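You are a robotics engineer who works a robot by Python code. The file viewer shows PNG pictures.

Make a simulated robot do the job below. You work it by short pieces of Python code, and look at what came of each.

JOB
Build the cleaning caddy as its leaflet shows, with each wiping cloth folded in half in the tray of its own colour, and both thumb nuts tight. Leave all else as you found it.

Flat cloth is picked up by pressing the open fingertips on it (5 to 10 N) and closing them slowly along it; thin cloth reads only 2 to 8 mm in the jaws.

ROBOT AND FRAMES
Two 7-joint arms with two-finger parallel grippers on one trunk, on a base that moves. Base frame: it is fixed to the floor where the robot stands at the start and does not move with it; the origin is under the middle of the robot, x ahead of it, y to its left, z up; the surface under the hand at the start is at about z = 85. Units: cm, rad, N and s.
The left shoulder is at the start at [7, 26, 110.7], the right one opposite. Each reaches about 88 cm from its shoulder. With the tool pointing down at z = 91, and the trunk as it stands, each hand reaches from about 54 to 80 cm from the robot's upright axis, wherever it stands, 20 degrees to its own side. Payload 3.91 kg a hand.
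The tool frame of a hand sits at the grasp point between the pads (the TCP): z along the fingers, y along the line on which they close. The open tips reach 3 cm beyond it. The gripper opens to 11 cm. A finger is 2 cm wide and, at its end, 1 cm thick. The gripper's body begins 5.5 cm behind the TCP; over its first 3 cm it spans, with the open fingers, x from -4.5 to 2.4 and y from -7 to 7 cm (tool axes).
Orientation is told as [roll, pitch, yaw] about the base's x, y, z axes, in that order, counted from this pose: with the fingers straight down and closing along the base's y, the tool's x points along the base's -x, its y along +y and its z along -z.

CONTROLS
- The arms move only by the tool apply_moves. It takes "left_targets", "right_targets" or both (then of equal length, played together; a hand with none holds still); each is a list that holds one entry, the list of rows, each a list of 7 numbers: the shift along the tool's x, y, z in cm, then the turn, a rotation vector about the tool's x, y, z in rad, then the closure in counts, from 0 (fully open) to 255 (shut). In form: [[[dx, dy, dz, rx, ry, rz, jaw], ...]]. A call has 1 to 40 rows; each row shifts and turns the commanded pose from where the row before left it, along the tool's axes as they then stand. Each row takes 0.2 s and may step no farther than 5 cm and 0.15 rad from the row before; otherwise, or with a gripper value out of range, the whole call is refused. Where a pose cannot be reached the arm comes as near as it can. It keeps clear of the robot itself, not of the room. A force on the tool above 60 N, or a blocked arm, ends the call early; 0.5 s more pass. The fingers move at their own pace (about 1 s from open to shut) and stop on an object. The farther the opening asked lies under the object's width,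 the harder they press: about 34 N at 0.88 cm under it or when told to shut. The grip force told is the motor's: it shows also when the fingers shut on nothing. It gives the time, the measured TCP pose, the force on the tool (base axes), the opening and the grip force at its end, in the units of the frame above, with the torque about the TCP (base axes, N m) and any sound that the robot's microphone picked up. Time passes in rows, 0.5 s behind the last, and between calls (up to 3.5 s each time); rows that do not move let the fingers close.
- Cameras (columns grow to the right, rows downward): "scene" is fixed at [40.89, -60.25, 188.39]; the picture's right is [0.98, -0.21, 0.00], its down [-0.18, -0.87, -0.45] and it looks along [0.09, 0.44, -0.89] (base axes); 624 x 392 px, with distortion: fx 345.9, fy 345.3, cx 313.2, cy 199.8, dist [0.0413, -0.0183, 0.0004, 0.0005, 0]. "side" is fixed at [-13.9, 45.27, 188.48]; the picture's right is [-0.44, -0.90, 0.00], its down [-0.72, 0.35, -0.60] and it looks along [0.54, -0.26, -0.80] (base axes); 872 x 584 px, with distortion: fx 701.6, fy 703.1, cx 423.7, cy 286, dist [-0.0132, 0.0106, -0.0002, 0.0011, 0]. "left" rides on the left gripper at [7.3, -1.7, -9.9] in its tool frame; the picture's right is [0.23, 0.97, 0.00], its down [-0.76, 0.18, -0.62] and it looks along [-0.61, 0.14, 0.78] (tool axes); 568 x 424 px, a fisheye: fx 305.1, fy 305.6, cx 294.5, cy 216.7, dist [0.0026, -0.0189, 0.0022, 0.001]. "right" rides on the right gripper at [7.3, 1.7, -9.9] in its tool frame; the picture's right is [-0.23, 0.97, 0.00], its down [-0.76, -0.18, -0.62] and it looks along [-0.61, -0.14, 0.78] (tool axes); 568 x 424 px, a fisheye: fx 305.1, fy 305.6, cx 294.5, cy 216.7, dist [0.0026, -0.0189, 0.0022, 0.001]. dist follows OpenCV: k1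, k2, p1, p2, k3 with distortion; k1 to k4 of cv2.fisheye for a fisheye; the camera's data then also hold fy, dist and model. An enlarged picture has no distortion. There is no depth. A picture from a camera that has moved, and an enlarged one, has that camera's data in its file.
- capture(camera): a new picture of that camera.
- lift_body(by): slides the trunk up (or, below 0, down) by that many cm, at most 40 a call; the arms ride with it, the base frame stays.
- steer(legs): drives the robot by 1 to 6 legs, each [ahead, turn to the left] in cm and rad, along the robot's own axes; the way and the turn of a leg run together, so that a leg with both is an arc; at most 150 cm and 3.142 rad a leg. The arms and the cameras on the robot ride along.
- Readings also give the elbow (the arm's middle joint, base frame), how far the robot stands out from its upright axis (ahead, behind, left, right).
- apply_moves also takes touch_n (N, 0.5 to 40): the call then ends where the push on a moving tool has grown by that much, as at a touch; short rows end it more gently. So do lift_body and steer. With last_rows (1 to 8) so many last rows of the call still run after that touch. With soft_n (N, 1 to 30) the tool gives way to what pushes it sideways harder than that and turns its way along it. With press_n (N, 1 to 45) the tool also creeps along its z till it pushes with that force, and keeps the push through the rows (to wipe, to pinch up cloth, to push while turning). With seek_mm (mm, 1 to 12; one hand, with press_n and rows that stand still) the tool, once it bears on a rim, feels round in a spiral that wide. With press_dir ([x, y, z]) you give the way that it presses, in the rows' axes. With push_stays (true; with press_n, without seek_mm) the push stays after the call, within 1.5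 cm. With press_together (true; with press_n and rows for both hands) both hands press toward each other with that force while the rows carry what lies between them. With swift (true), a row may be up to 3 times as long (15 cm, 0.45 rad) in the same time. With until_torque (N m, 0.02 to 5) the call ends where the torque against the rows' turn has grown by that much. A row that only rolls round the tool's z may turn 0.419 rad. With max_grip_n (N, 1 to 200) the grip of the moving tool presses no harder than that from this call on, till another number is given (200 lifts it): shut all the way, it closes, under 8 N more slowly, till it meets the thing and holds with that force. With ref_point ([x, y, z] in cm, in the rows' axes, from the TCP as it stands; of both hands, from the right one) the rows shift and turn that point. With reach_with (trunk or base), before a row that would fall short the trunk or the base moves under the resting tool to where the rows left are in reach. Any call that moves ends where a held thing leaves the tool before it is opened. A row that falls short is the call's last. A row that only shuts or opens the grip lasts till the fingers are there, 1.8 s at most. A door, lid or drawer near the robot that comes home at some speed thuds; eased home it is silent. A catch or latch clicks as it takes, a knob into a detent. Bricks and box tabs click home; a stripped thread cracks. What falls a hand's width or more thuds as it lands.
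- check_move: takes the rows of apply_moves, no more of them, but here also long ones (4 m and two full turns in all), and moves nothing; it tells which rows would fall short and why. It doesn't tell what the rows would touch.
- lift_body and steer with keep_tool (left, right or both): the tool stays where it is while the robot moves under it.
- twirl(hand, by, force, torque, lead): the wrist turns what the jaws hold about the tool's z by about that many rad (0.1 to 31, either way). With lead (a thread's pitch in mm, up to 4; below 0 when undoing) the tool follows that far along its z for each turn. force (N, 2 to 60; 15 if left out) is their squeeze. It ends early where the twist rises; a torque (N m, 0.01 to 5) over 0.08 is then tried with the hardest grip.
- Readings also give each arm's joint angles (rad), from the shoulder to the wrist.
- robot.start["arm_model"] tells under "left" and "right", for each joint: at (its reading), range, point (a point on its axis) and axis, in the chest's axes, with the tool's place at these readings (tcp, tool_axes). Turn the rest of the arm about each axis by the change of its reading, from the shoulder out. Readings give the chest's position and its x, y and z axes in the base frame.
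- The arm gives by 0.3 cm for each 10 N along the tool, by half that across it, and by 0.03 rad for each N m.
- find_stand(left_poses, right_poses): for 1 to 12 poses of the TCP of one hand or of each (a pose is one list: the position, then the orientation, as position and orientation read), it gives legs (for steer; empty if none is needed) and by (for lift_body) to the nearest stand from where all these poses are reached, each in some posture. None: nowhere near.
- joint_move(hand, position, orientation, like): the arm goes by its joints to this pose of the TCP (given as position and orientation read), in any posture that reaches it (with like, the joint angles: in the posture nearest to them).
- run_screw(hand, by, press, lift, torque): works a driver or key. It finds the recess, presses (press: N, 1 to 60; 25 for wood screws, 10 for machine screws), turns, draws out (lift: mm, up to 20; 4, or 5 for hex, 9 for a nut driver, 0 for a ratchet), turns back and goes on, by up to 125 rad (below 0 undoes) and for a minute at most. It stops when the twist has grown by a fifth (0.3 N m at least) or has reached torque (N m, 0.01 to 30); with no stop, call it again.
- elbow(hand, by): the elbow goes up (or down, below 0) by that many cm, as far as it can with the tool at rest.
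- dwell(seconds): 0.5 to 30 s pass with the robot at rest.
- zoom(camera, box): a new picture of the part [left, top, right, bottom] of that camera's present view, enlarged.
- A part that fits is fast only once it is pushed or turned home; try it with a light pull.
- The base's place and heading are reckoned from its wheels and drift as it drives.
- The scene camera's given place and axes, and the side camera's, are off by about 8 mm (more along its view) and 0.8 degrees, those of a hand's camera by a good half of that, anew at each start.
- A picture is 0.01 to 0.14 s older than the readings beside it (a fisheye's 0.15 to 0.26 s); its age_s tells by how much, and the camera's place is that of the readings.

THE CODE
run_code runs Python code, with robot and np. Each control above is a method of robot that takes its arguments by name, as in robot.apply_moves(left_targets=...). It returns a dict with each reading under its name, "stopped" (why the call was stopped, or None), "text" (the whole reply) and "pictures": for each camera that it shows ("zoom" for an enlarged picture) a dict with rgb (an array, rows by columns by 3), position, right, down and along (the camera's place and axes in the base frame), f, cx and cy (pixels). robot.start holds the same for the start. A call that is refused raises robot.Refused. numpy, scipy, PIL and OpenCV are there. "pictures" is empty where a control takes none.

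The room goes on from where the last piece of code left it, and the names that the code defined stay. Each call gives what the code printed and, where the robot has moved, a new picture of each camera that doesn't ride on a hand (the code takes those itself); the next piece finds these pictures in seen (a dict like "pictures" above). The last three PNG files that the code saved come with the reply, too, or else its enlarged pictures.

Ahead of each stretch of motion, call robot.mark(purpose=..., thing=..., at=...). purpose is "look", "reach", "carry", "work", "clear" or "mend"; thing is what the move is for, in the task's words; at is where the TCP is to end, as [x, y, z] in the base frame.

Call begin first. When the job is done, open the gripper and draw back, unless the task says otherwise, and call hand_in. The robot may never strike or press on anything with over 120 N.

Request:
begin()

```text
The code runs in /workdir/runs/start0.
time: 0.0
left_position: [59.89, 22.67, 113.69]
left_orientation: [-0.002, 0.0, 0.0]
left_force: [0.0, 0.0, 0.0]
left_wrist_torque: [0.0, 0.0, 0.0]
left_gripper_width: 11.0
left_finger_force: 0.0
left_joint angles: [2.372, 0.124, -2.421, 1.1, -1.403, 1.009, 2.272]
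left_elbow: [35.0, 28.7, 136.3]
right_position: [51.41, -28.34, 111.47]
right_orientation: [0.002, -0.002, 0.002]
right_force: [0.0, 0.0, 0.0]
right_wrist_torque: [0.0, 0.0, 0.0]
right_gripper_width: 11.0
right_finger_force: 0.0
right_joint angles: [2.524, 0.454, -2.307, 1.665, -1.29, 0.799, 2.573]
right_elbow: [29.0, -40.6, 138.1]
trunk travel left (down, up): [-61.7, 32.3]
robot x, y, heading: [-0.22, -0.01, -0.002]
stands out: [65.0, 28.0, 37.0, 49.0]
chest position: [0.02, -0.01, 110.74]
chest axes: [[1.0, 0.0, -0.0002], [0.0, 1.0, 0.0001], [0.0002, -0.0001, 1.0]]
at 0 s; pictures: scene, side
```

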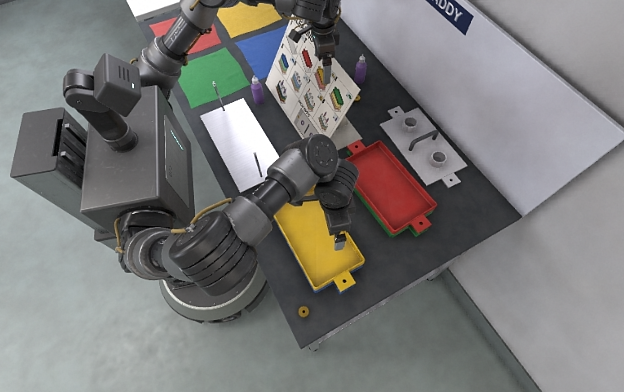

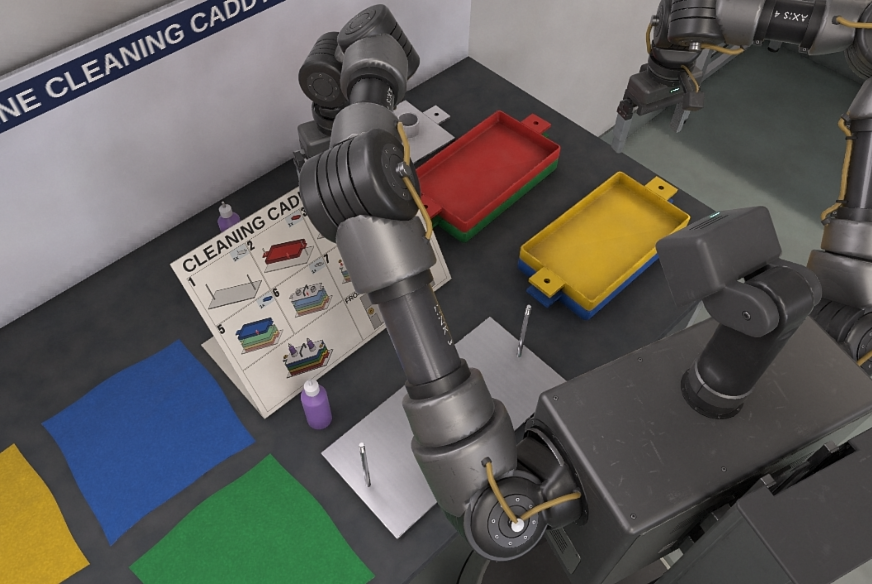

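```python
from PIL import Image
import cv2, json
print(robot.start.keys())
print({k:v for k,v in robot.start.items() if k not in('pictures','text')})
def save(p,name,scale=1):
    im=Image.fromarray(np.asarray(p['rgb']).astype(np.uint8))
    if scale!=1: im=im.resize((int(im.width*scale),int(im.height*scale)),Image.LANCZOS)
    im.save(name)
l=robot.capture(camera='left');r=robot.capture(camera='right')
print(l['pictures'].keys(), {k:v for k,v in l['pictures']['left'].items() if k!='rgb'})
save(l['pictures']['left'],'l.png',2);save(r['pictures']['right'],'r.png',2)
z=robot.zoom(camera='side',box=[160,170,460,430]); save(z['pictures']['zoom'],'z.png')
print({k:v for k,v in z['pictures']['zoom'].items() if k!='rgb'}, z['pictures']['zoom']['rgb'].shape)
```

```text
dict_keys(['stopped', 'text', 'time', 'left_position', 'left_orientation', 'left_force', 'left_wrist_torque', 'left_gripper_width', 'left_finger_force', 'left_joint angles', 'left_elbow', 'right_position', 'right_orientation', 'right_force', 'right_wrist_torque', 'right_gripper_width', 'right_finger_force', 'right_joint angles', 'right_elbow', 'trunk travel left (down, up)', 'robot x, y, heading', 'stands out', 'chest position', 'chest axes', 'pictures', 'arm_model'])
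{'stopped': None, 'time': 0.0, 'left_position': [59.89, 22.67, 113.69], 'left_orientation': [-0.002, 0.0, 0.0], 'left_force': [0.0, 0.0, 0.0], 'left_wrist_torque': [0.0, 0.0, 0.0], 'left_gripper_width': 11.0, 'left_finger_force': 0.0, 'left_joint angles': [2.372, 0.124, -2.421, 1.1, -1.403, 1.009, 2.272], 'left_elbow': [35.0, 28.7, 136.3], 'right_position': [51.41, -28.34, 111.47], 'right_orientation': [0.002, -0.002, 0.002], 'right_force': [0.0, 0.0, 0.0], 'right_wrist_torque': [0.0, 0.0, 0.0], 'right_gripper_width': 11.0, 'right_finger_force': 0.0, 'right_joint angles': [2.524, 0.454, -2.307, 1.665, -1.29, 0.799, 2.573], 'right_elbow': [29.0, -40.6, 138.1], 'trunk travel left (down, up)': [-61.7, 32.3], 'robot x, y, heading': [-0.22, -0.01, -0.002], 'stands out': [65.0, 28.0, 37.0, 49.0], 'chest position': [0.02, -0.01, 110.74], 'chest axes': [[1.0, 0.0, -0.0002], [0.0, 1.0, 0.0001], [0.0002, -0.0001, 1.0]], 'arm_model': {'left': {'at': [2.37225, 0.12427, -2.42042, 1.09868, -1.40255, 1.0095, 2.27207], 'range': [[-1.15192, 2.96706], [-0.40143, 2.56563], [-2.56563, 2.56563], [0.03491, 2.51327], [-1.46608, 1.46608], [-2.00713, 2.00713], [-3.00197, 3.00197]], 'point': [[6.98, 18.79, 0.01], [6.98, 26.02, 0.01], [14.82, 27.43, 8.1], [34.95, 28.68, 25.55], [55.62, 17.71, 26.11], [59.85, 22.72, 21.97], [59.85, 22.71, 16.47]], 'axis': [[0.0, -1.0, 0.0001], [-0.7184, 0.0, 0.6956], [-0.6902, -0.1239, -0.7129], [0.4097, 0.7452, -0.5262], [-0.3435, -0.4083, -0.8457], [-0.7645, 0.6446, -0.0007], [0.0005, 0.0016, 1.0]], 'slides': [False, False, False, False, False, False, False], 'tcp': [59.84, 22.69, 2.97], 'tool_axes': [[-1.0, -0.0008, 0.0005], [-0.0008, 1.0, -0.0016], [-0.0005, -0.0016, -1.0]]}, 'right': {'at': [2.52444, 0.45431, -2.3068, 1.66452, -1.28962, 0.80006, 2.57314], 'range':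 [[-1.15192, 2.96706], [-0.40143, 2.56563], [-2.56563, 2.56563], [0.03491, 2.51327], [-1.46608, 1.46608], [-2.00713, 2.00713], [-3.00197, 3.00197]], 'point': [[6.98, -18.77, 0.01], [6.98, -26.01, 0.01], [12.88, -30.99, 8.33], [28.94, -40.55, 27.36], [46.62, -25.37, 25.15], [51.33, -28.35, 19.75], [51.34, -28.34, 14.25]], 'axis': [[0.0, -1.0, 0.0001], [0.8156, 0.0, -0.5786], [0.5199, -0.4387, 0.7329], [-0.434, 0.6034, 0.669], [0.5865, -0.3745, 0.7182], [0.5365, 0.8439, 0.0019], [0.0019, 0.001, -1.0]], 'slides': [False, False, False, False, False, False, False], 'tcp': [51.37, -28.33, 0.75], 'tool_axes': [[-1.0, -0.0022, -0.0019], [-0.0022, 1.0, 0.001], [0.0019, 0.001, -1.0]]}}}
dict_keys(['left']) {'position': array([ 52.7 ,  21.  , 123.53]), 'right': array([-0.2283,  0.9736, -0.0016]), 'down': array([0.7607, 0.1794, 0.6238]), 'along': array([ 0.6077,  0.1412, -0.7816]), 'f': 305.1, 'cx': 294.5, 'cy': 216.7, 'fy': 305.6, 'dist': array([ 0.0026, -0.0189,  0.0022,  0.001 ]), 'model': 'fisheye', 'age_s': 0.261}
{'position': array([-13.9 ,  45.27, 188.48]), 'right': array([-0.4409, -0.8975,  0.    ]), 'down': array([-0.7195,  0.3535, -0.5978]), 'along': array([ 0.5365, -0.2636, -0.8017]), 'f': 1573.4, 'cx': 692.0, 'cy': 260.1, 'age_s': 0.045} (583, 872, 3)
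at 0 s; pictures: l.png, r.png, z.png
```

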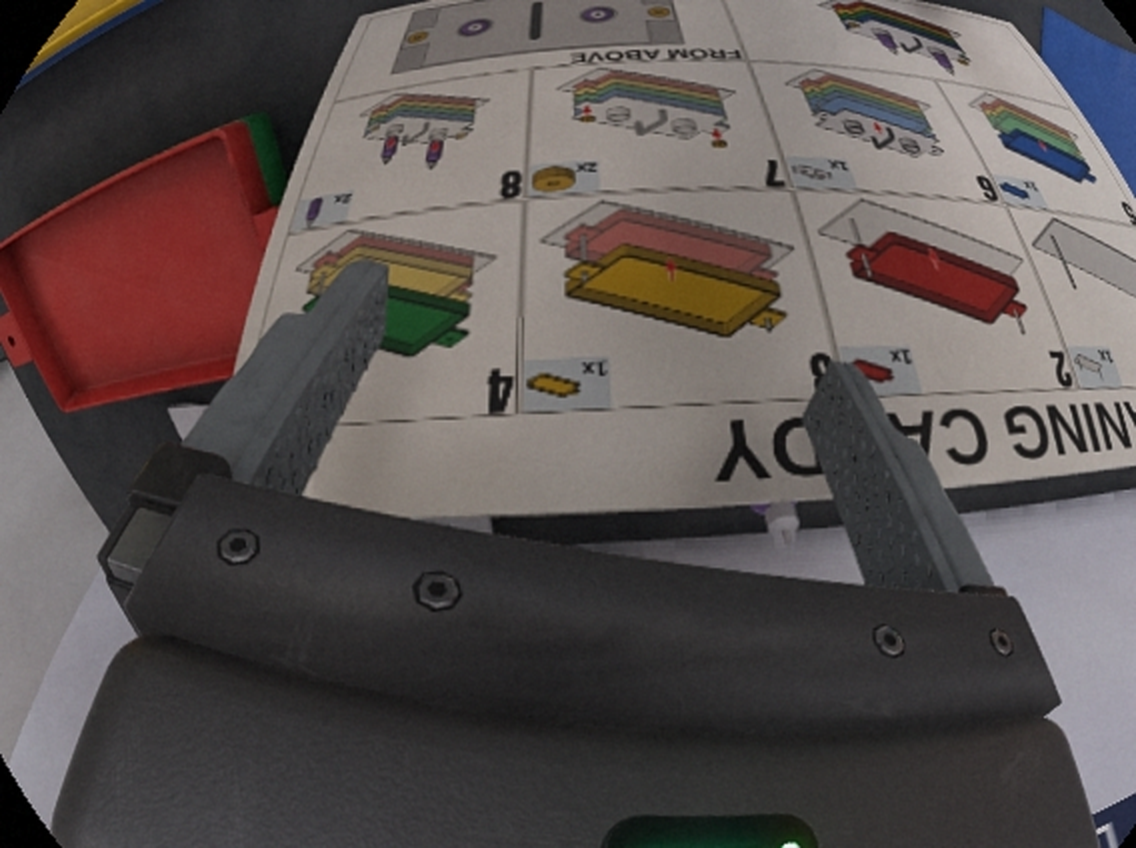

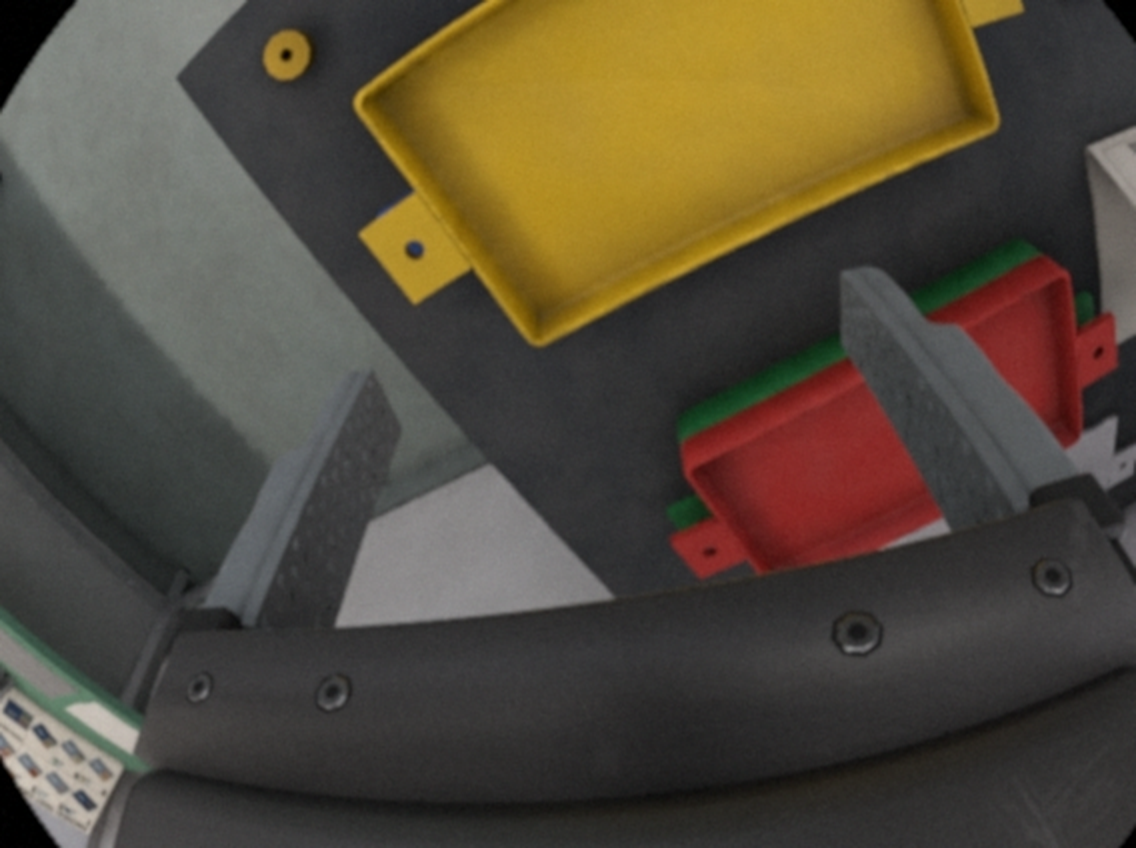

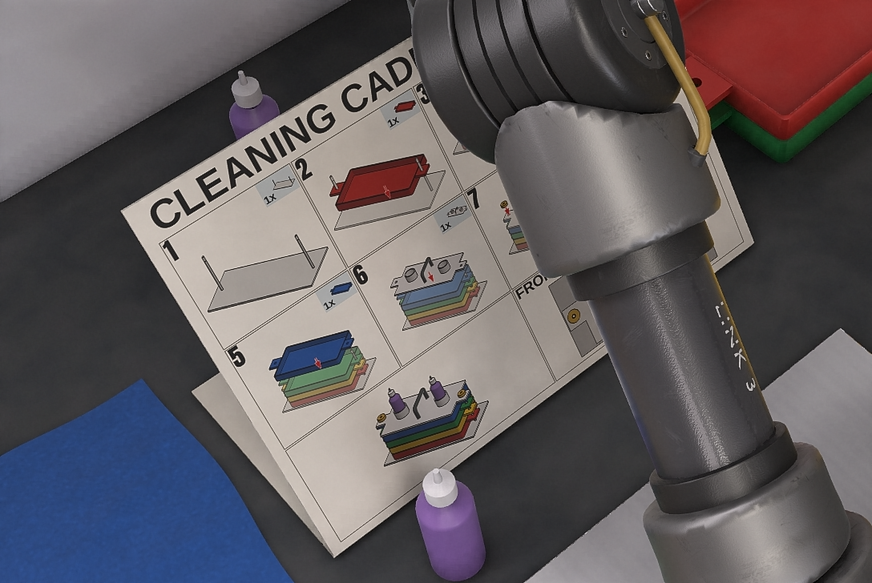

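```python
def zoom(cam,box,name,rot=0):
    z=robot.zoom(camera=cam,box=box)['pictures']['zoom']
    im=Image.fromarray(z['rgb'].astype(np.uint8))
    if rot: im=im.rotate(rot,expand=True)
    im.save(name); return z
zoom('left',[150,0,400,130],'a.png',180)
zoom('left',[330,0,568,170],'b.png',180)
zoom('scene',[255,20,385,150],'c.png')
```

```text
at 0 s; pictures: a.png, b.png, c.png
```

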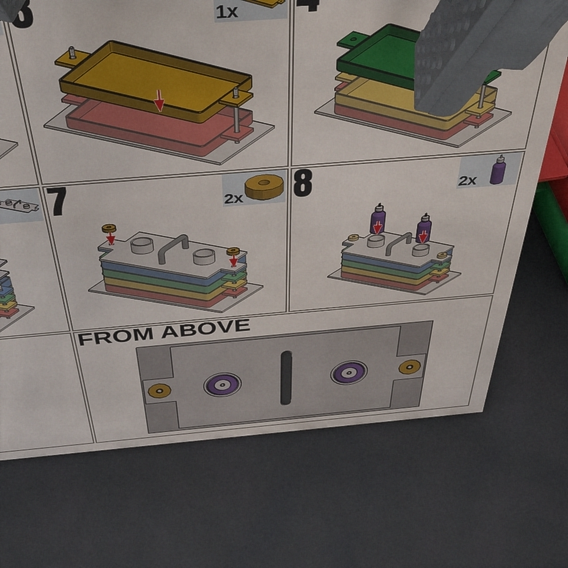

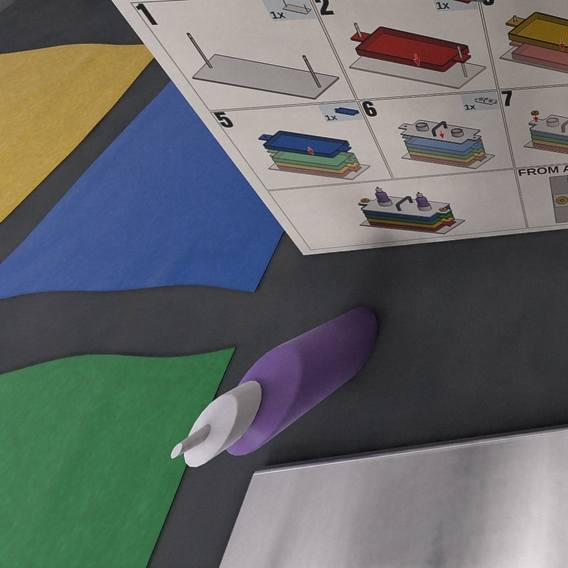

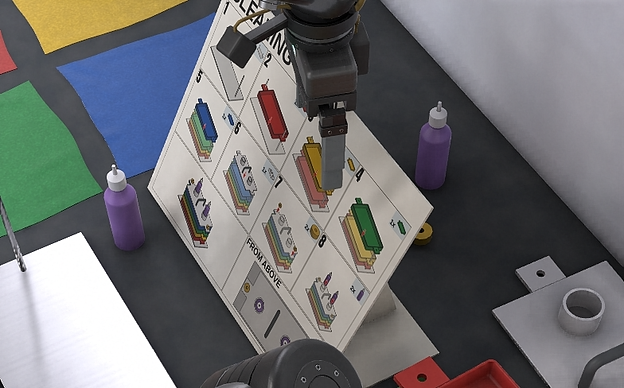

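```python
zA=zoom('scene',[120,0,320,130],'a.png')
zB=zoom('scene',[320,90,500,250],'b.png')
zC=zoom('scene',[180,80,380,330],'c.png')
```

```text
at 0 s; pictures: a.png, b.png, c.png
```

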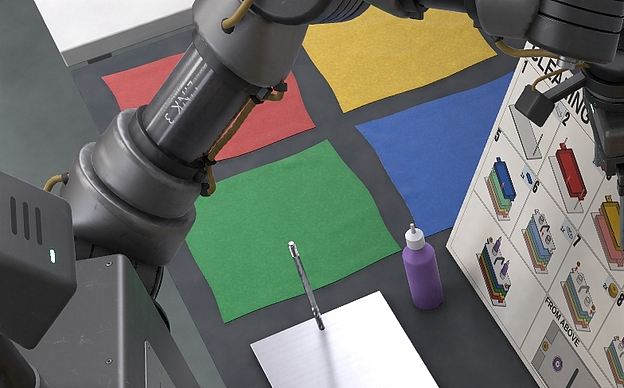

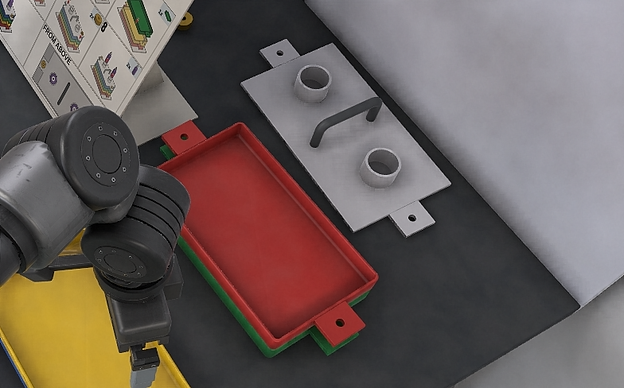

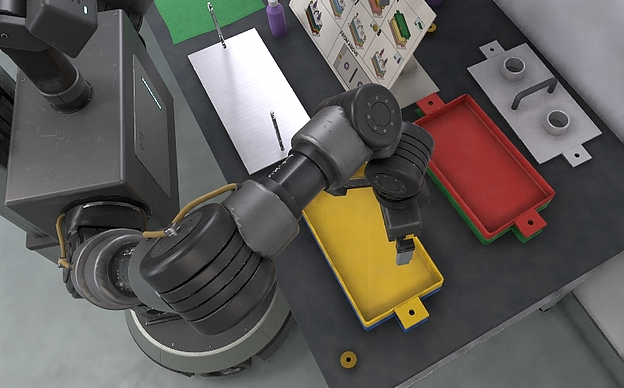

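```python
zD=zoom('side',[300,280,600,560],'a.png')
zE=zoom('side',[380,80,720,340],'b.png')
zF=zoom('side',[0,320,400,584],'c.png')
```

```text
at 0 s; pictures: a.png, b.png, c.png
```

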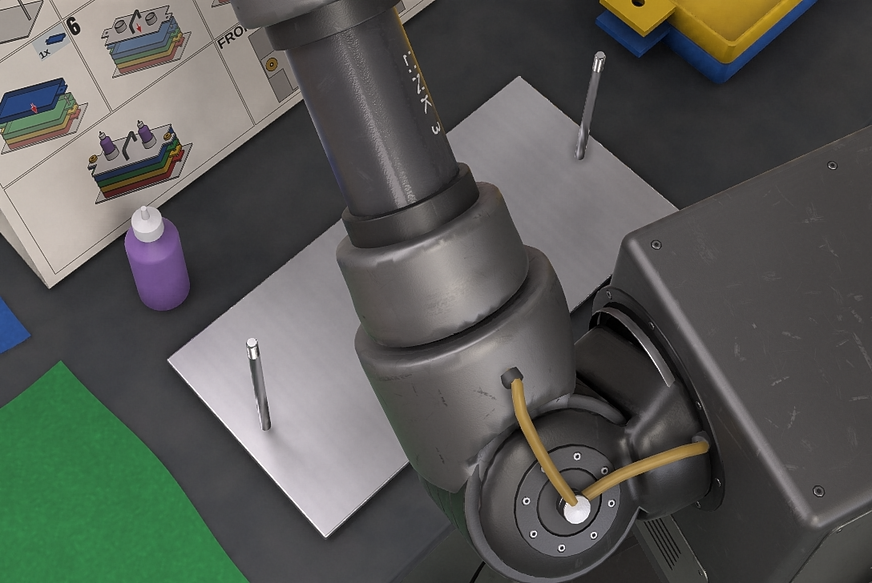

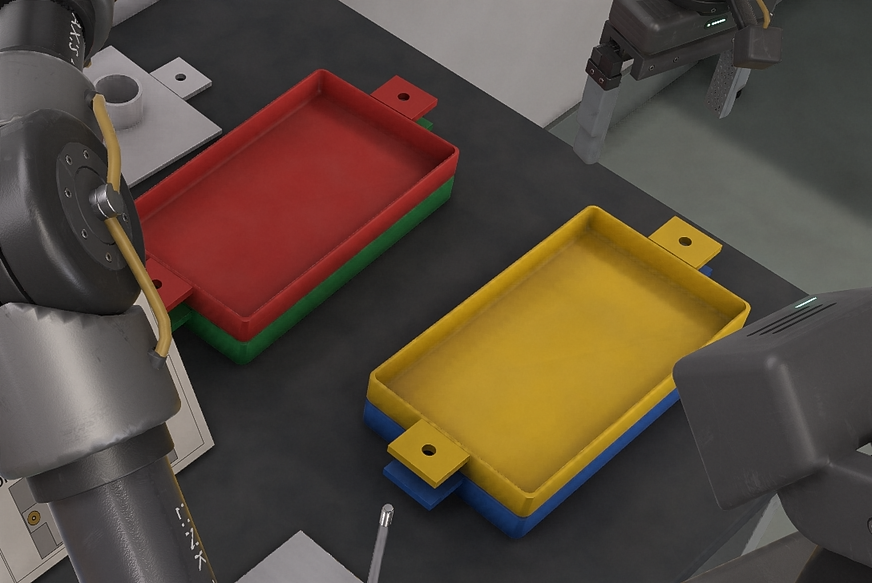

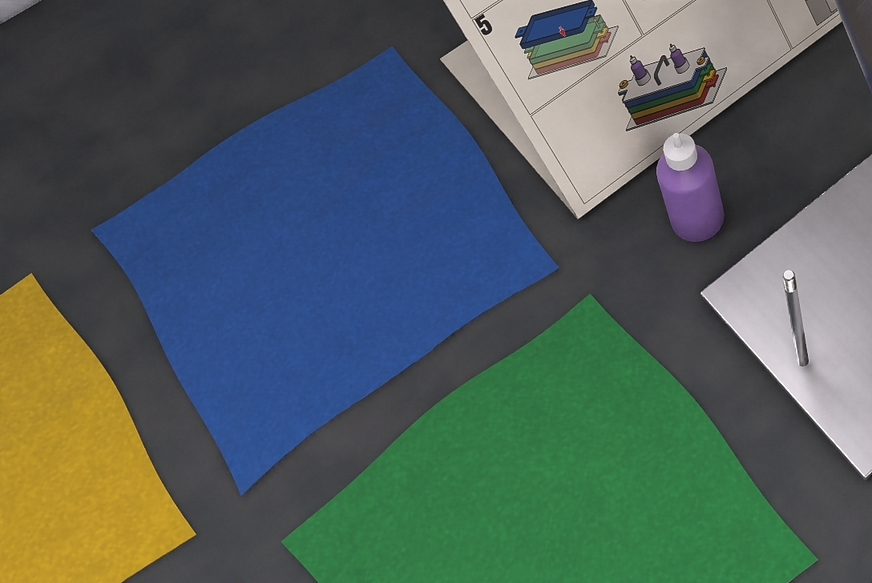

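```python
def ray(p,u,v):
    f=p['f']; fy=p.get('fy',f)
    if 'dist' in p and p['dist'] is not None:
        K=np.array([[f,0,p['cx']],[0,fy,p['cy']],[0,0,1.]])
        pt=np.array([[[u,v]]],float)
        if p.get('model')=='fisheye': n=cv2.fisheye.undistortPoints(pt,K,np.array(p['dist'],float))[0,0]
        else: n=cv2.undistortPoints(pt,K,np.array(p['dist'],float))[0,0]
    else: n=[(u-p['cx'])/f,(v-p['cy'])/fy]
    d=np.array(p['right'])*n[0]+np.array(p['down'])*n[1]+np.array(p['along'])
    return np.array(p['position'],float),d/np.linalg.norm(d)
def onz(p,u,v,z):
    o,d=ray(p,u,v); return o+d*(z-o[2])/d[2]
def tri(*obs):
    A=np.zeros((3,3));b=np.zeros(3);R=[]
    for p,u,v in obs:
        o,d=ray(p,u,v);M=np.eye(3)-np.outer(d,d);A+=M;b+=M@o;R.append((o,M))
    x=np.linalg.solve(A,b);return x,max(np.linalg.norm(M@(x-o)) for o,M in R)
def proj(p,X):
    X=np.atleast_2d(np.array(X,float))-np.array(p['position'])
    c=np.stack([X@np.array(p['right']),X@np.array(p['down']),X@np.array(p['along'])],1)
    f=p['f']; fy=p.get('fy',f)
    K=np.array([[f,0,p['cx']],[0,fy,p['cy']],[0,0,1.]])
    if 'dist' in p and p['dist'] is not None:
        if p.get('model')=='fisheye': return cv2.fisheye.projectPoints(c[:,None,:].copy(),np.zeros(3),np.zeros(3),K,np.array(p['dist'],float))[0][:,0]
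        return cv2.projectPoints(c,np.zeros(3),np.zeros(3),K,np.array(p['dist'],float))[0][:,0]
    return np.stack([c[:,0]/c[:,2]*f+p['cx'],c[:,1]/c[:,2]*fy+p['cy']],1)
np.set_printoptions(precision=2,suppress=True)
for n,o in {
 'plate far-left':[(zA,379,291),(zD,167,359)],
 'plate near-left':[(zA,250,344),(zD,326,538)],
 'rodL top':[(zA,291,244),(zD,252,342)],
 'rodL foot':[(zA,322,328),(zD,266,428)],
 'rodR top':[(zC,273,113),(zD,600,55)],
 'rodR foot':[(zC,283,149),(zD,580,157)],
 'green c':[(zA,328,139),(zF,283,541)],
 'green c2':[(zA,401,249),(zF,591,294)],
 'green c3':[(zA,224,322),(zF,817,560)],
 'blue c':[(zA,355,126),(zF,241,495)],
 'yellow c':[(zA,343,113),(zF,196,534)],
 'red holeR':[(zB,339.5,322.5),(zE,404,96.5)],
 'red holeL':[(zB,184,137),(zE,157,285)],
 'lid holeR':[(zB,412,218),(zE,180,76.5)],
 'yel holeR':[(zC,412,312),(zE,685,241)],
 'bottle1 tip':[(zA,412,225),(zF,677,135)],
 'red corner':[(zB,378,277),(zE,322,69)],
 'red corner2':[(zB,272,347),(zE,459,149)],
}.items(): print(n,*tri(*o))
print('yel holeL',onz(zE,429,450,90.5))
```

```text
plate far-left [33.68 40.1  84.82] 0.28266976196073224
plate near-left [16.52 34.94 84.52] 0.3442248831298569
rodL top [25.64 35.39 99.24] 0.16705673295911846
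rodL foot [25.69 35.58 84.57] 0.3973402859372013
rodR top [35.56  3.15 99.16] 0.44373205300887497
rodR foot [35.52  3.27 84.81] 0.6190152265729024
green c [29.84 71.13 83.98] 0.23045872967381412
green c2 [37.34 47.3  84.32] 0.3563226049083202
green c3 [13.31 39.97 83.81] 0.3226447092795511
blue c [33.98 72.97 84.07] 0.1730045616829598
yellow c [32.63 76.09 84.13] 0.09204967782759516
red holeR [ 80.68 -26.95  90.54] 0.8561774806216476
red holeL [69.1   4.57 90.5 ] 0.6907457109132655
lid holeR [ 98.15 -12.23  85.47] 0.9223523284286657
yel holeR [ 53.83 -39.11  90.07] 0.7586654566377241
bottle1 tip [39.58 38.02 96.8 ] 0.2702173583515945
red corner [ 87.61 -22.01  90.6 ] 0.9371513641206454
red corner2 [ 71.98 -27.94  90.15] 0.3413538135016479
yel holeL [43.2  -6.85 90.5 ]
at 0 s; pictures: none, as the robot has not moved
```

```python
S0=robot.start['pictures']
def ortho(p,x0,x1,y0,y1,z,s=6,grid=10,name=None):
    # up = +x, left = +y
    xs=np.arange(x1,x0,-1/s); ys=np.arange(y1,y0,-1/s)
    X,Y=np.meshgrid(xs,ys,indexing='ij')
    uv=proj(p,np.stack([X.ravel(),Y.ravel(),np.full(X.size,z)],1)).astype(np.float32)
    im=cv2.remap(np.asarray(p['rgb']).astype(np.uint8),uv[:,0].reshape(X.shape),uv[:,1].reshape(X.shape),cv2.INTER_CUBIC)
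    im=np.ascontiguousarray(im)
    if grid:
        for x in np.arange(np.ceil(x0/grid)*grid,x1,grid):
            r=int(round((x1-x)*s)); ov=im.copy(); cv2.line(ov,(0,r),(im.shape[1],r),(255,255,255),1); im=cv2.addWeighted(ov,.3,im,.7,0); cv2.putText(im,'%g'%x,(2,r-2),0,.4,(0,255,255),1)
        for y in np.arange(np.ceil(y0/grid)*grid,y1,grid):
            c=int(round((y1-y)*s)); ov=im.copy(); cv2.line(ov,(c,0),(c,im.shape[0]),(255,255,255),1); im=cv2.addWeighted(ov,.3,im,.7,0); cv2.putText(im,'%g'%y,(c+2,12),0,.4,(0,255,255),1)
    if name: Image.fromarray(im).save(name)
    return im
ortho(S0['scene'],-20,125,-70,130,84.5,name='a.png');ortho(S0['side'],-20,125,-70,130,84.5,name='b.png');
```

```text
at 0 s; pictures: a.png, b.png
```

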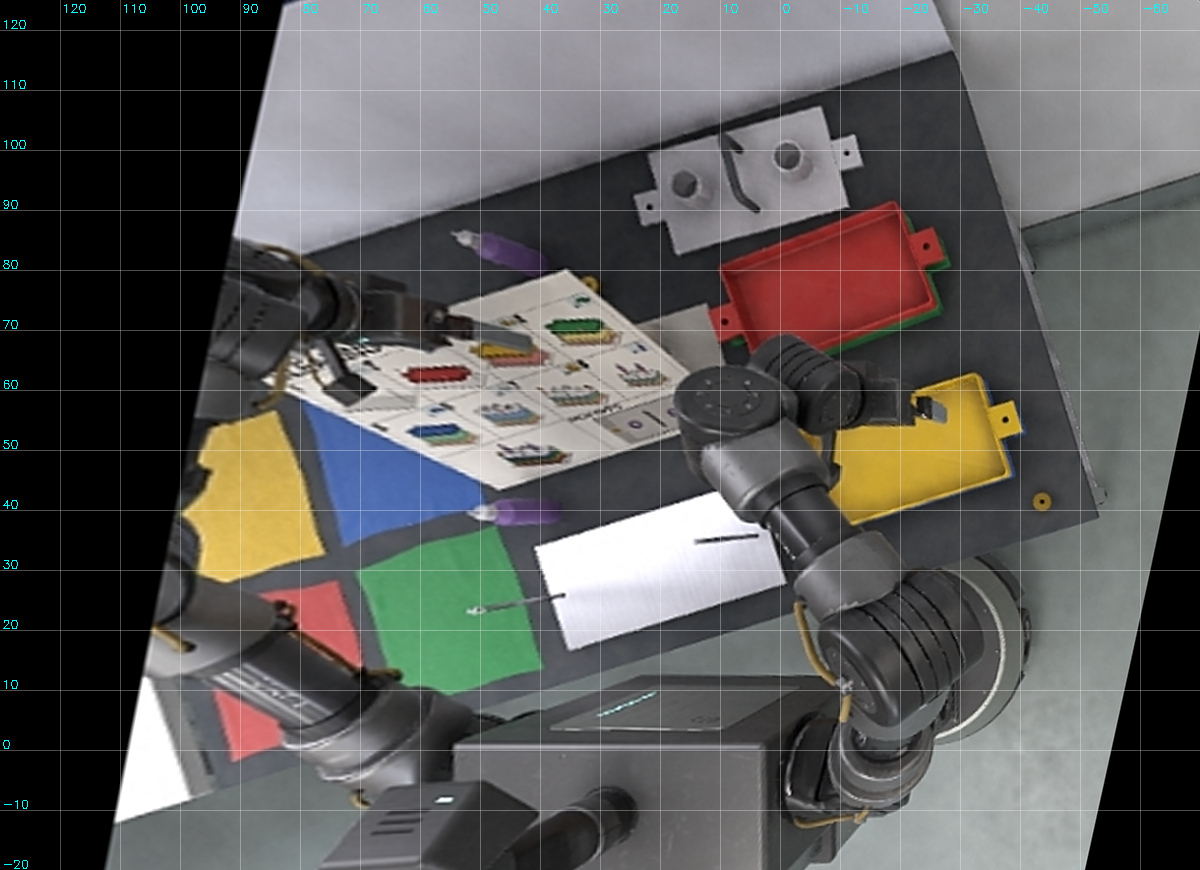

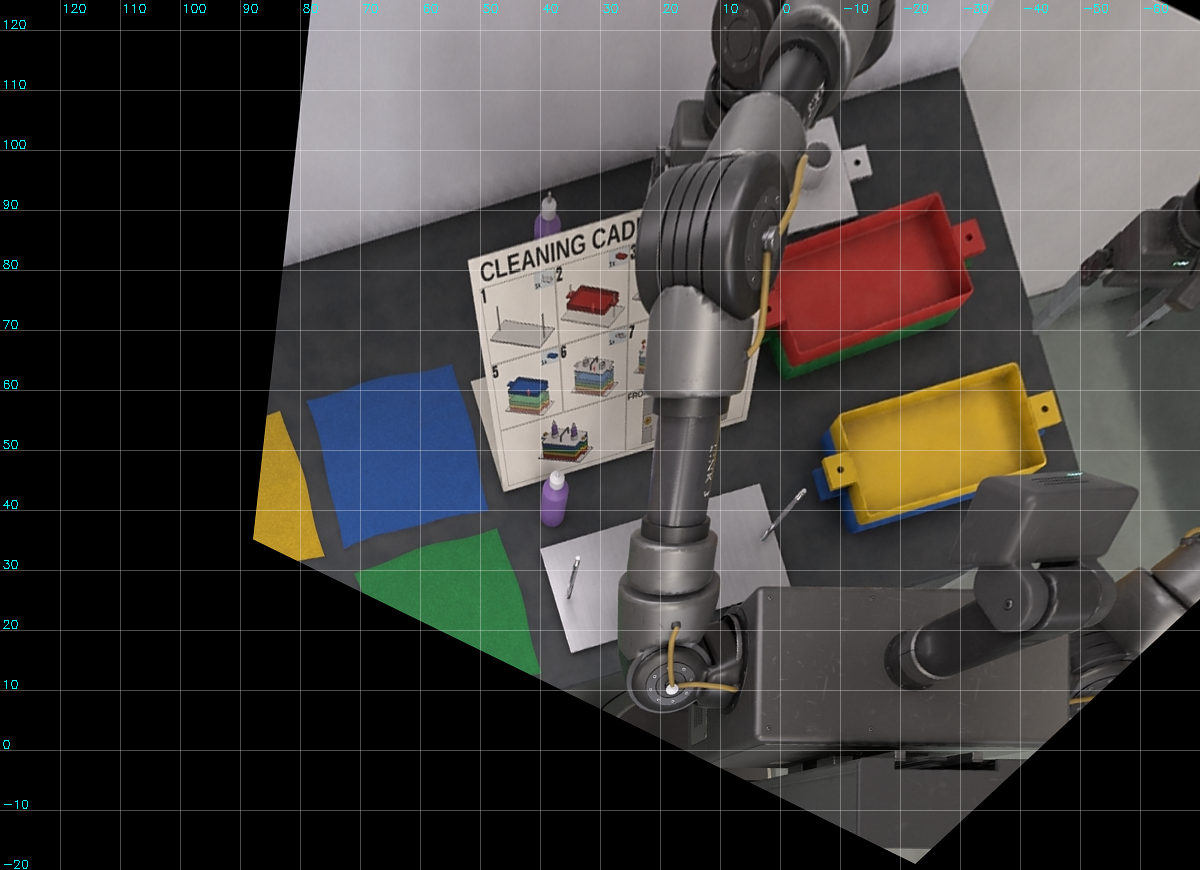

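```python
import time, os
print(os.cpu_count())
zR=zoom('scene',[0,30,300,340],'a.png')
zR2=zoom('side',[470,150,872,584],'b.png')
zR3=zoom('scene',[250,200,480,370],'c.png')
print([m for m in dir(robot) if not m.startswith('_')])
```

```text
2
['Refused', 'start']
at 0 s; pictures: a.png, b.png, c.png
```

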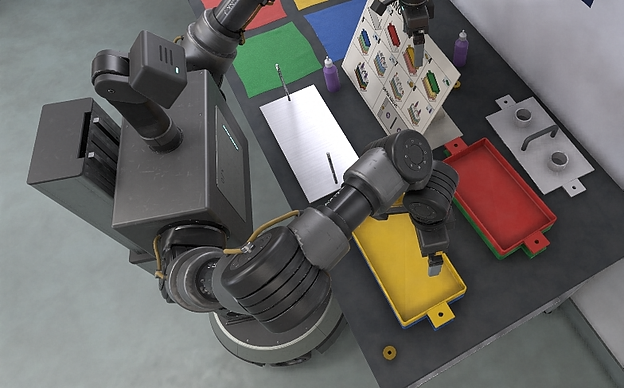

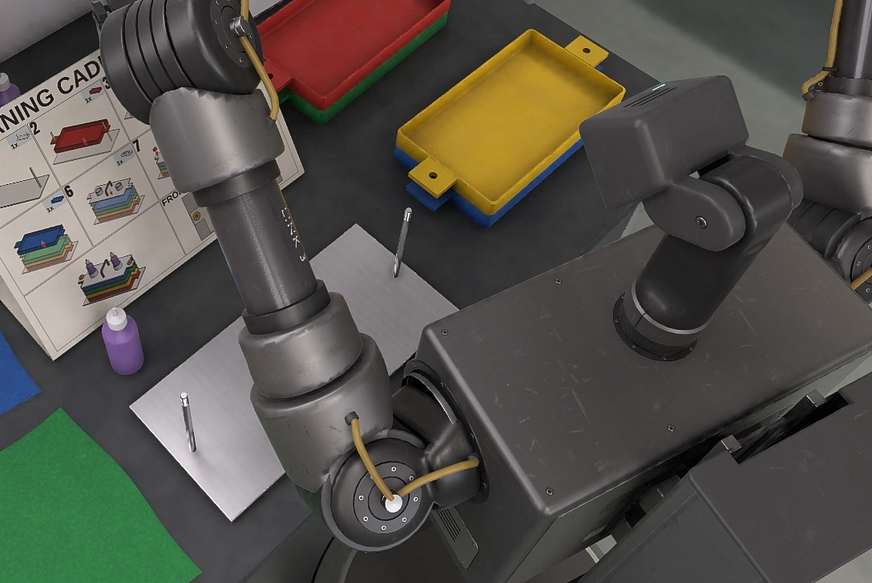

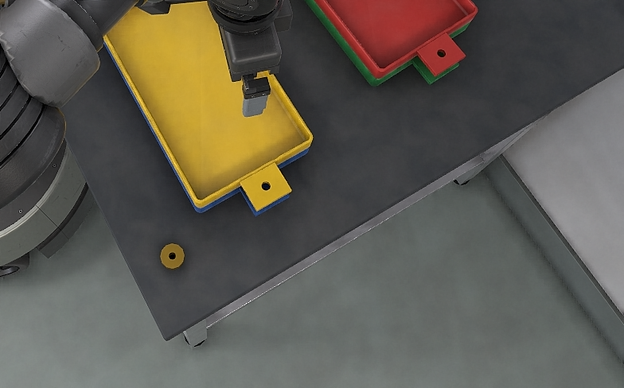

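```python
print('chest FL',tri((zR,208,68),(zR2,424,325)))
print('chest FR',tri((zR,209,218),(zR2,790,222)))
c,_=tri((zR,208,68),(zR2,424,325))
print('back-left',onz(zR2,545,513,c[2]),'back right',onz(zR,112,225,c[2]))
# bottom of the front face: points on plane x=c[0]
for uv in [(252,232),(247,135)]:
    o,d=ray(zR,*uv); print(uv,[o+d*(xx-o[0])/d[0] for xx in (c[0],c[0]+1.5)])
from scipy.spatial.transform import Rotation as Rot
AM=robot.start['arm_model']
def rodr(a,t):
    a=np.asarray(a,float);a=a/np.linalg.norm(a);K=np.array([[0,-a[2],a[1]],[a[2],0,-a[0]],[-a[1],a[0],0]]);return np.eye(3)+np.sin(t)*K+(1-np.cos(t))*K@K
AMn={h:{k:np.array(v,float) for k,v in AM[h].items()} for h in AM}
def fk(h,q):
    m=AMn[h];R=np.eye(3);t=np.zeros(3);P=[];A=[]
    for i in range(7):
        P.append(R@m['point'][i]+t);A.append(R@m['axis'][i])
        Ri=rodr(m['axis'][i],q[i]-m['at'][i]); t=t+R@(m['point'][i]-Ri@m['point'][i]); R=R@Ri
    return R@m['tcp']+t, R@m['tool_axes'].T, np.array(P),np.array(A)
for h in AM:
    p,R,P,A=fk(h,np.zeros(7)); print(h,p,'\n',R,'\n',P,'\n',A)
# leaflet
print('leaf top right',onz(zA,0,0,0))
```

```text
chest FL (array([ 14.21,  17.09, 118.3 ]), np.float64(0.2258751834643211))
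chest FR (array([ 11.12, -19.09, 115.89]), np.float64(2.315689352601256))
back-left [ -3.18  17.23 118.3 ] back right [ -2.66 -17.5  118.3 ]
(252, 232) [array([ 14.21, -10.12,  91.47]), array([ 15.71, -12.93,  96.92])]
(247, 135) [array([14.21, 20.27, 90.58]), array([15.71, 15.75, 96.08])]
left [  6.99  26.01 -87.79] 
 [[-1. -0.  0.]
 [-0.  1. -0.]
 [-0. -0. -1.]] 
 [[  6.98  18.79   0.01]
 [  6.98  26.02   0.01]
 [  6.98  26.02 -11.34]
 [ 10.08  26.02 -37.83]
 [  6.99  26.01 -61.04]
 [  6.99  26.01 -68.79]
 [  6.99  26.01 -74.29]] 
 [[ 0. -1.  0.]
 [ 1. -0.  0.]
 [-0.  0.  1.]
 [ 0. -1.  0.]
 [ 1.  0.  0.]
 [ 0. -1.  0.]
 [-0.  0.  1.]]
right [  7.01 -26.03 -87.79] 
 [[-1. -0.  0.]
 [-0.  1. -0.]
 [-0. -0. -1.]] 
 [[  6.98 -18.77   0.01]
 [  6.98 -26.01   0.01]
 [  6.98 -26.01 -11.34]
 [ 10.09 -26.01 -37.83]
 [  7.   -26.02 -61.03]
 [  7.   -26.02 -68.79]
 [  7.   -26.02 -74.29]] 
 [[ 0. -1.  0.]
 [-1.  0. -0.]
 [ 0. -0. -1.]
 [ 0. -1.  0.]
 [-1. -0. -0.]
 [ 0. -1.  0.]
 [ 0. -0. -1.]]
leaf top right [-64.62 253.37   0.  ]
at 0 s; pictures: none, as the robot has not moved
```

```python
from scipy.optimize import least_squares
R0=np.diag([-1.,1.,-1.])
def rpy2R(o): return Rot.from_euler('xyz',o).as_matrix()@R0
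def R2rpy(R): return Rot.from_matrix(R@R0.T).as_euler('xyz')
def ik(h,p,R,q0,margin=0.05,it=80):
    m=AMn[h];lo=m['range'][:,0]+margin;hi=m['range'][:,1]-margin;q=np.clip(np.array(q0,float),lo,hi)
    for k in range(it):
        t,Rc,P,A=fk(h,q)
        e=np.r_[p-t,20*Rot.from_matrix(R@Rc.T).as_rotvec()]
        if np.linalg.norm(e)<0.02: return q,True
        J=np.vstack([np.cross(A,t-P).T,20*A.T])
        n=np.linalg.norm(e); 
        if n>8: e=e*8/n
        free=np.ones(7,bool)
        for _ in range(3):
            Jf=J*free; dq=Jf.T@np.linalg.solve(Jf@Jf.T+1.0*np.eye(6),e)
            bad=((q<=lo+1e-9)&(dq<0))|((q>=hi-1e-9)&(dq>0))
            if not bad.any(): break
            free&=~bad
        q=np.clip(q+dq,lo,hi)
    return q,False
qR=AMn['right']['at'];qL=AMn['left']['at']
t0=time.time()
for lift in (0,10,20,30):
    print('lift',lift)
    for x in range(80,15,-5):
        s=''
        for y in range(30,-91,-6):
            q,ok=ik('right',np.array([x,y,89-110.74-lift]),rpy2R([0,0,np.pi/2]),[1.8,0.8,-1.6,1.5,-1.0,0.3,0.5],it=40)
            s+='#' if ok else '.'
        print(x,s)
print(time.time()-t0)
zoom('side',[500,285,560,365],'a.png');zoom('right',[120,0,240,160],'b.png');zoom('side',[520,255,580,315],'c.png');
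```

```text
lift 0
80 .....................
75 .....................
70 ........###..........
65 .....#########.......
60 .....###########.....
55 ....#############....
50 ....#############....
45 ...###############...
40 ...############...#..
35 ...#####....##.......
30 ....###........###...
25 ....##..........###..
20 ................####.
lift 10
80 .....................
75 .....................
70 ........####.........
65 ......########.......
60 .....###########.....
55 ....#############....
50 ....##############...
45 ...###############...
40 ...################..
35 ...################..
30 ....####....########.
25 ....###......#######.
20 ..............#######
lift 20
80 .....................
75 .....................
70 .....................
65 ......########.......
60 .....##########......
55 ....#############....
50 ....##############...
45 ...###############...
40 ...################..
35 ...#################.
30 ....################.
25 ....#####..#########.
20 .....##.....########.
lift 30
80 .....................
75 .....................
70 .....................
65 .........##..........
60 ......########.......
55 ....############.....
50 ....#############....
45 ....##############...
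40 ...###############...
35 ...################..
30 ...################..
25 ....################.
20 ....################.
6.919706344604492
at 0 s; pictures: a.png, b.png, c.png
```

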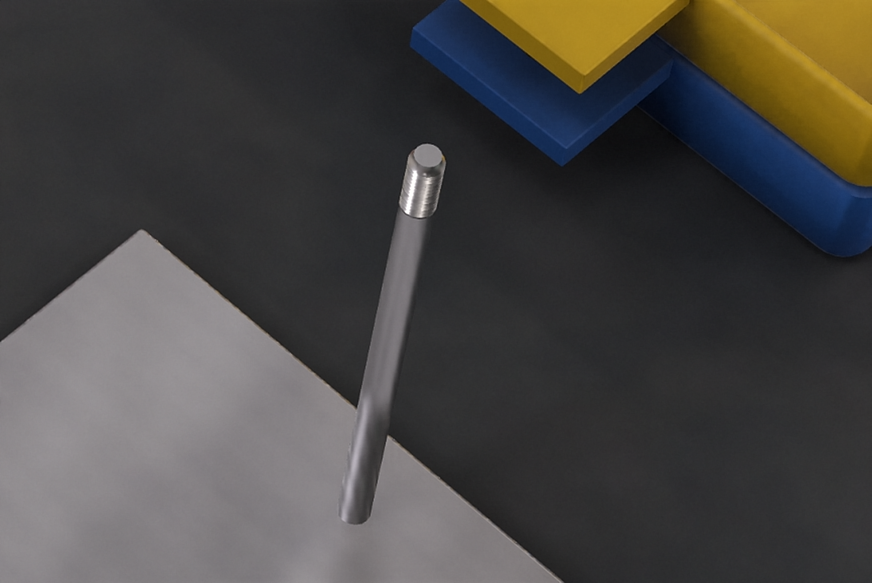

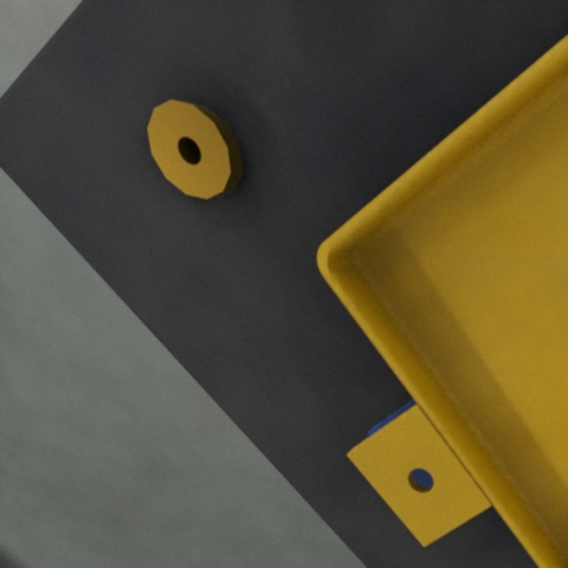

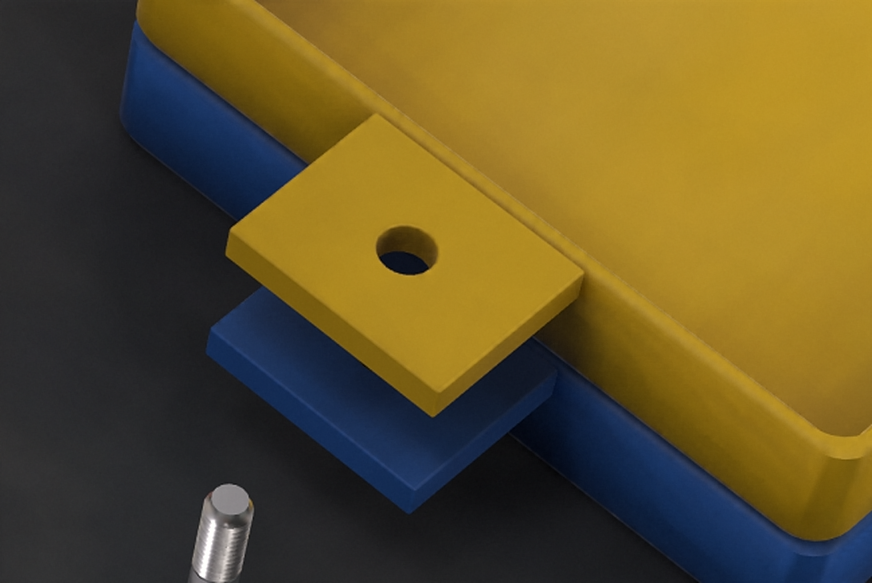

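```python
SZ={'scene':(624,392),'side':(872,584),'left':(568,424),'right':(568,424)}
def zat(cam,X,half=3.0,base=None,minz=6):
    p=base if base is not None else (S0[cam] if cam in S0 else robot.capture(camera=cam)['pictures'][cam])
    uv=proj(p,X)[0]; d=np.linalg.norm(np.array(X)-p['position']); W,H=SZ[cam]
    hp=max(half/d*p['f']*1.3,H/2/minz if cam in S0 else 36)
    hw=hp*W/H if cam in S0 else hp
    b=[max(0,uv[0]-hw),max(0,uv[1]-hp),min(W,uv[0]+hw),min(H,uv[1]+hp)]
    return robot.zoom(camera=cam,box=[int(round(x)) for x in b])['pictures']['zoom']
def tile(p,X,half=2.0,n=240,ax=None):
    # ortho tile on the level plane through X: up=+x, left=+y
    s=2*half/n; g=(n/2-np.arange(n))*s
    A,B=np.meshgrid(g,g,indexing='ij')
    e1,e2=(np.array([1.,0,0]),np.array([0,1.,0])) if ax is None else ax
    P=np.array(X,float)+A.ravel()[:,None]*e1+B.ravel()[:,None]*e2
    uv=proj(p,P).astype(np.float32)
    im=cv2.remap(np.asarray(p['rgb']).astype(np.uint8),uv[:,0].reshape(n,n),uv[:,1].reshape(n,n),cv2.INTER_CUBIC)
    return dict(im=im,X=np.array(X,float),s=s,n=n,p=p,e1=e1,e2=e2)
def t2w(t,c,r): return t['X']+(t['n']/2-r)*t['s']*t['e1']+(t['n']/2-c)*t['s']*t['e2']
def w2t(t,X):
    d=np.array(X)-t['X']; return np.array([t['n']/2-d@t['e2']/t['s'],t['n']/2-d@t['e1']/t['s']])
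def montage(ts,name,cols=5,labels=None,marks=None,gain=1.0):
    n=ts[0]['n'];rows=(len(ts)+cols-1)//cols;M=np.zeros((rows*n,cols*n,3),np.uint8)
    for i,t in enumerate(ts):
        im=np.clip(t['im'].astype(float)*gain,0,255).astype(np.uint8).copy()
        for a,b in (((n//2,0),(n//2,10)),((n//2,n-10),(n//2,n)),((0,n//2),(10,n//2)),((n-10,n//2),(n,n//2))): cv2.line(im,a,b,(255,0,255),1)
        if labels: cv2.putText(im,labels[i],(3,13),0,.45,(255,0,255),1)
        for m in t.get('marks',[]):
            c=(int(round(m[0]*16)),int(round(m[1]*16)))
            cv2.circle(im,c,int(16*(m[2] if len(m)>2 else 3)),(0,255,255),1,cv2.LINE_AA,4)
        cv2.rectangle(im,(0,0),(n-1,n-1),(0,0,0),1)
        M[i//cols*n:(i//cols+1)*n,i%cols*n:(i%cols+1)*n]=im
    Image.fromarray(M).save(name)
LM={'plFL':[33.68,40.1,84.8],'plNL':[16.52,34.94,84.6],'rodL':[25.64,35.39,99.24],'rodR':[35.56,3.15,99.16],
'g1':[29.84,71.13,84],'g2':[37.34,47.3,84.3],'g3':[13.31,39.97,83.8],'b1':[33.98,72.97,84.07],'y1':[32.63,76.09,84.13],
'redR':[80.68,-26.95,90.54],'redL':[69.1,4.57,90.5],'lidR':[98.15,-12.23,85.47],'yelR':[53.83,-39.11,90.07],'bot1':[39.58,38.02,96.8],'leafBL':[43.4,46.4,84.6]}
T={}
for cam in ('scene','side'):
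    T[cam]={k:tile(zat(cam,X),X) for k,X in LM.items()}
    montage(list(T[cam].values()),cam+'.png',labels=list(LM))
```

```text
at 0 s; pictures: scene.png, side.png
```

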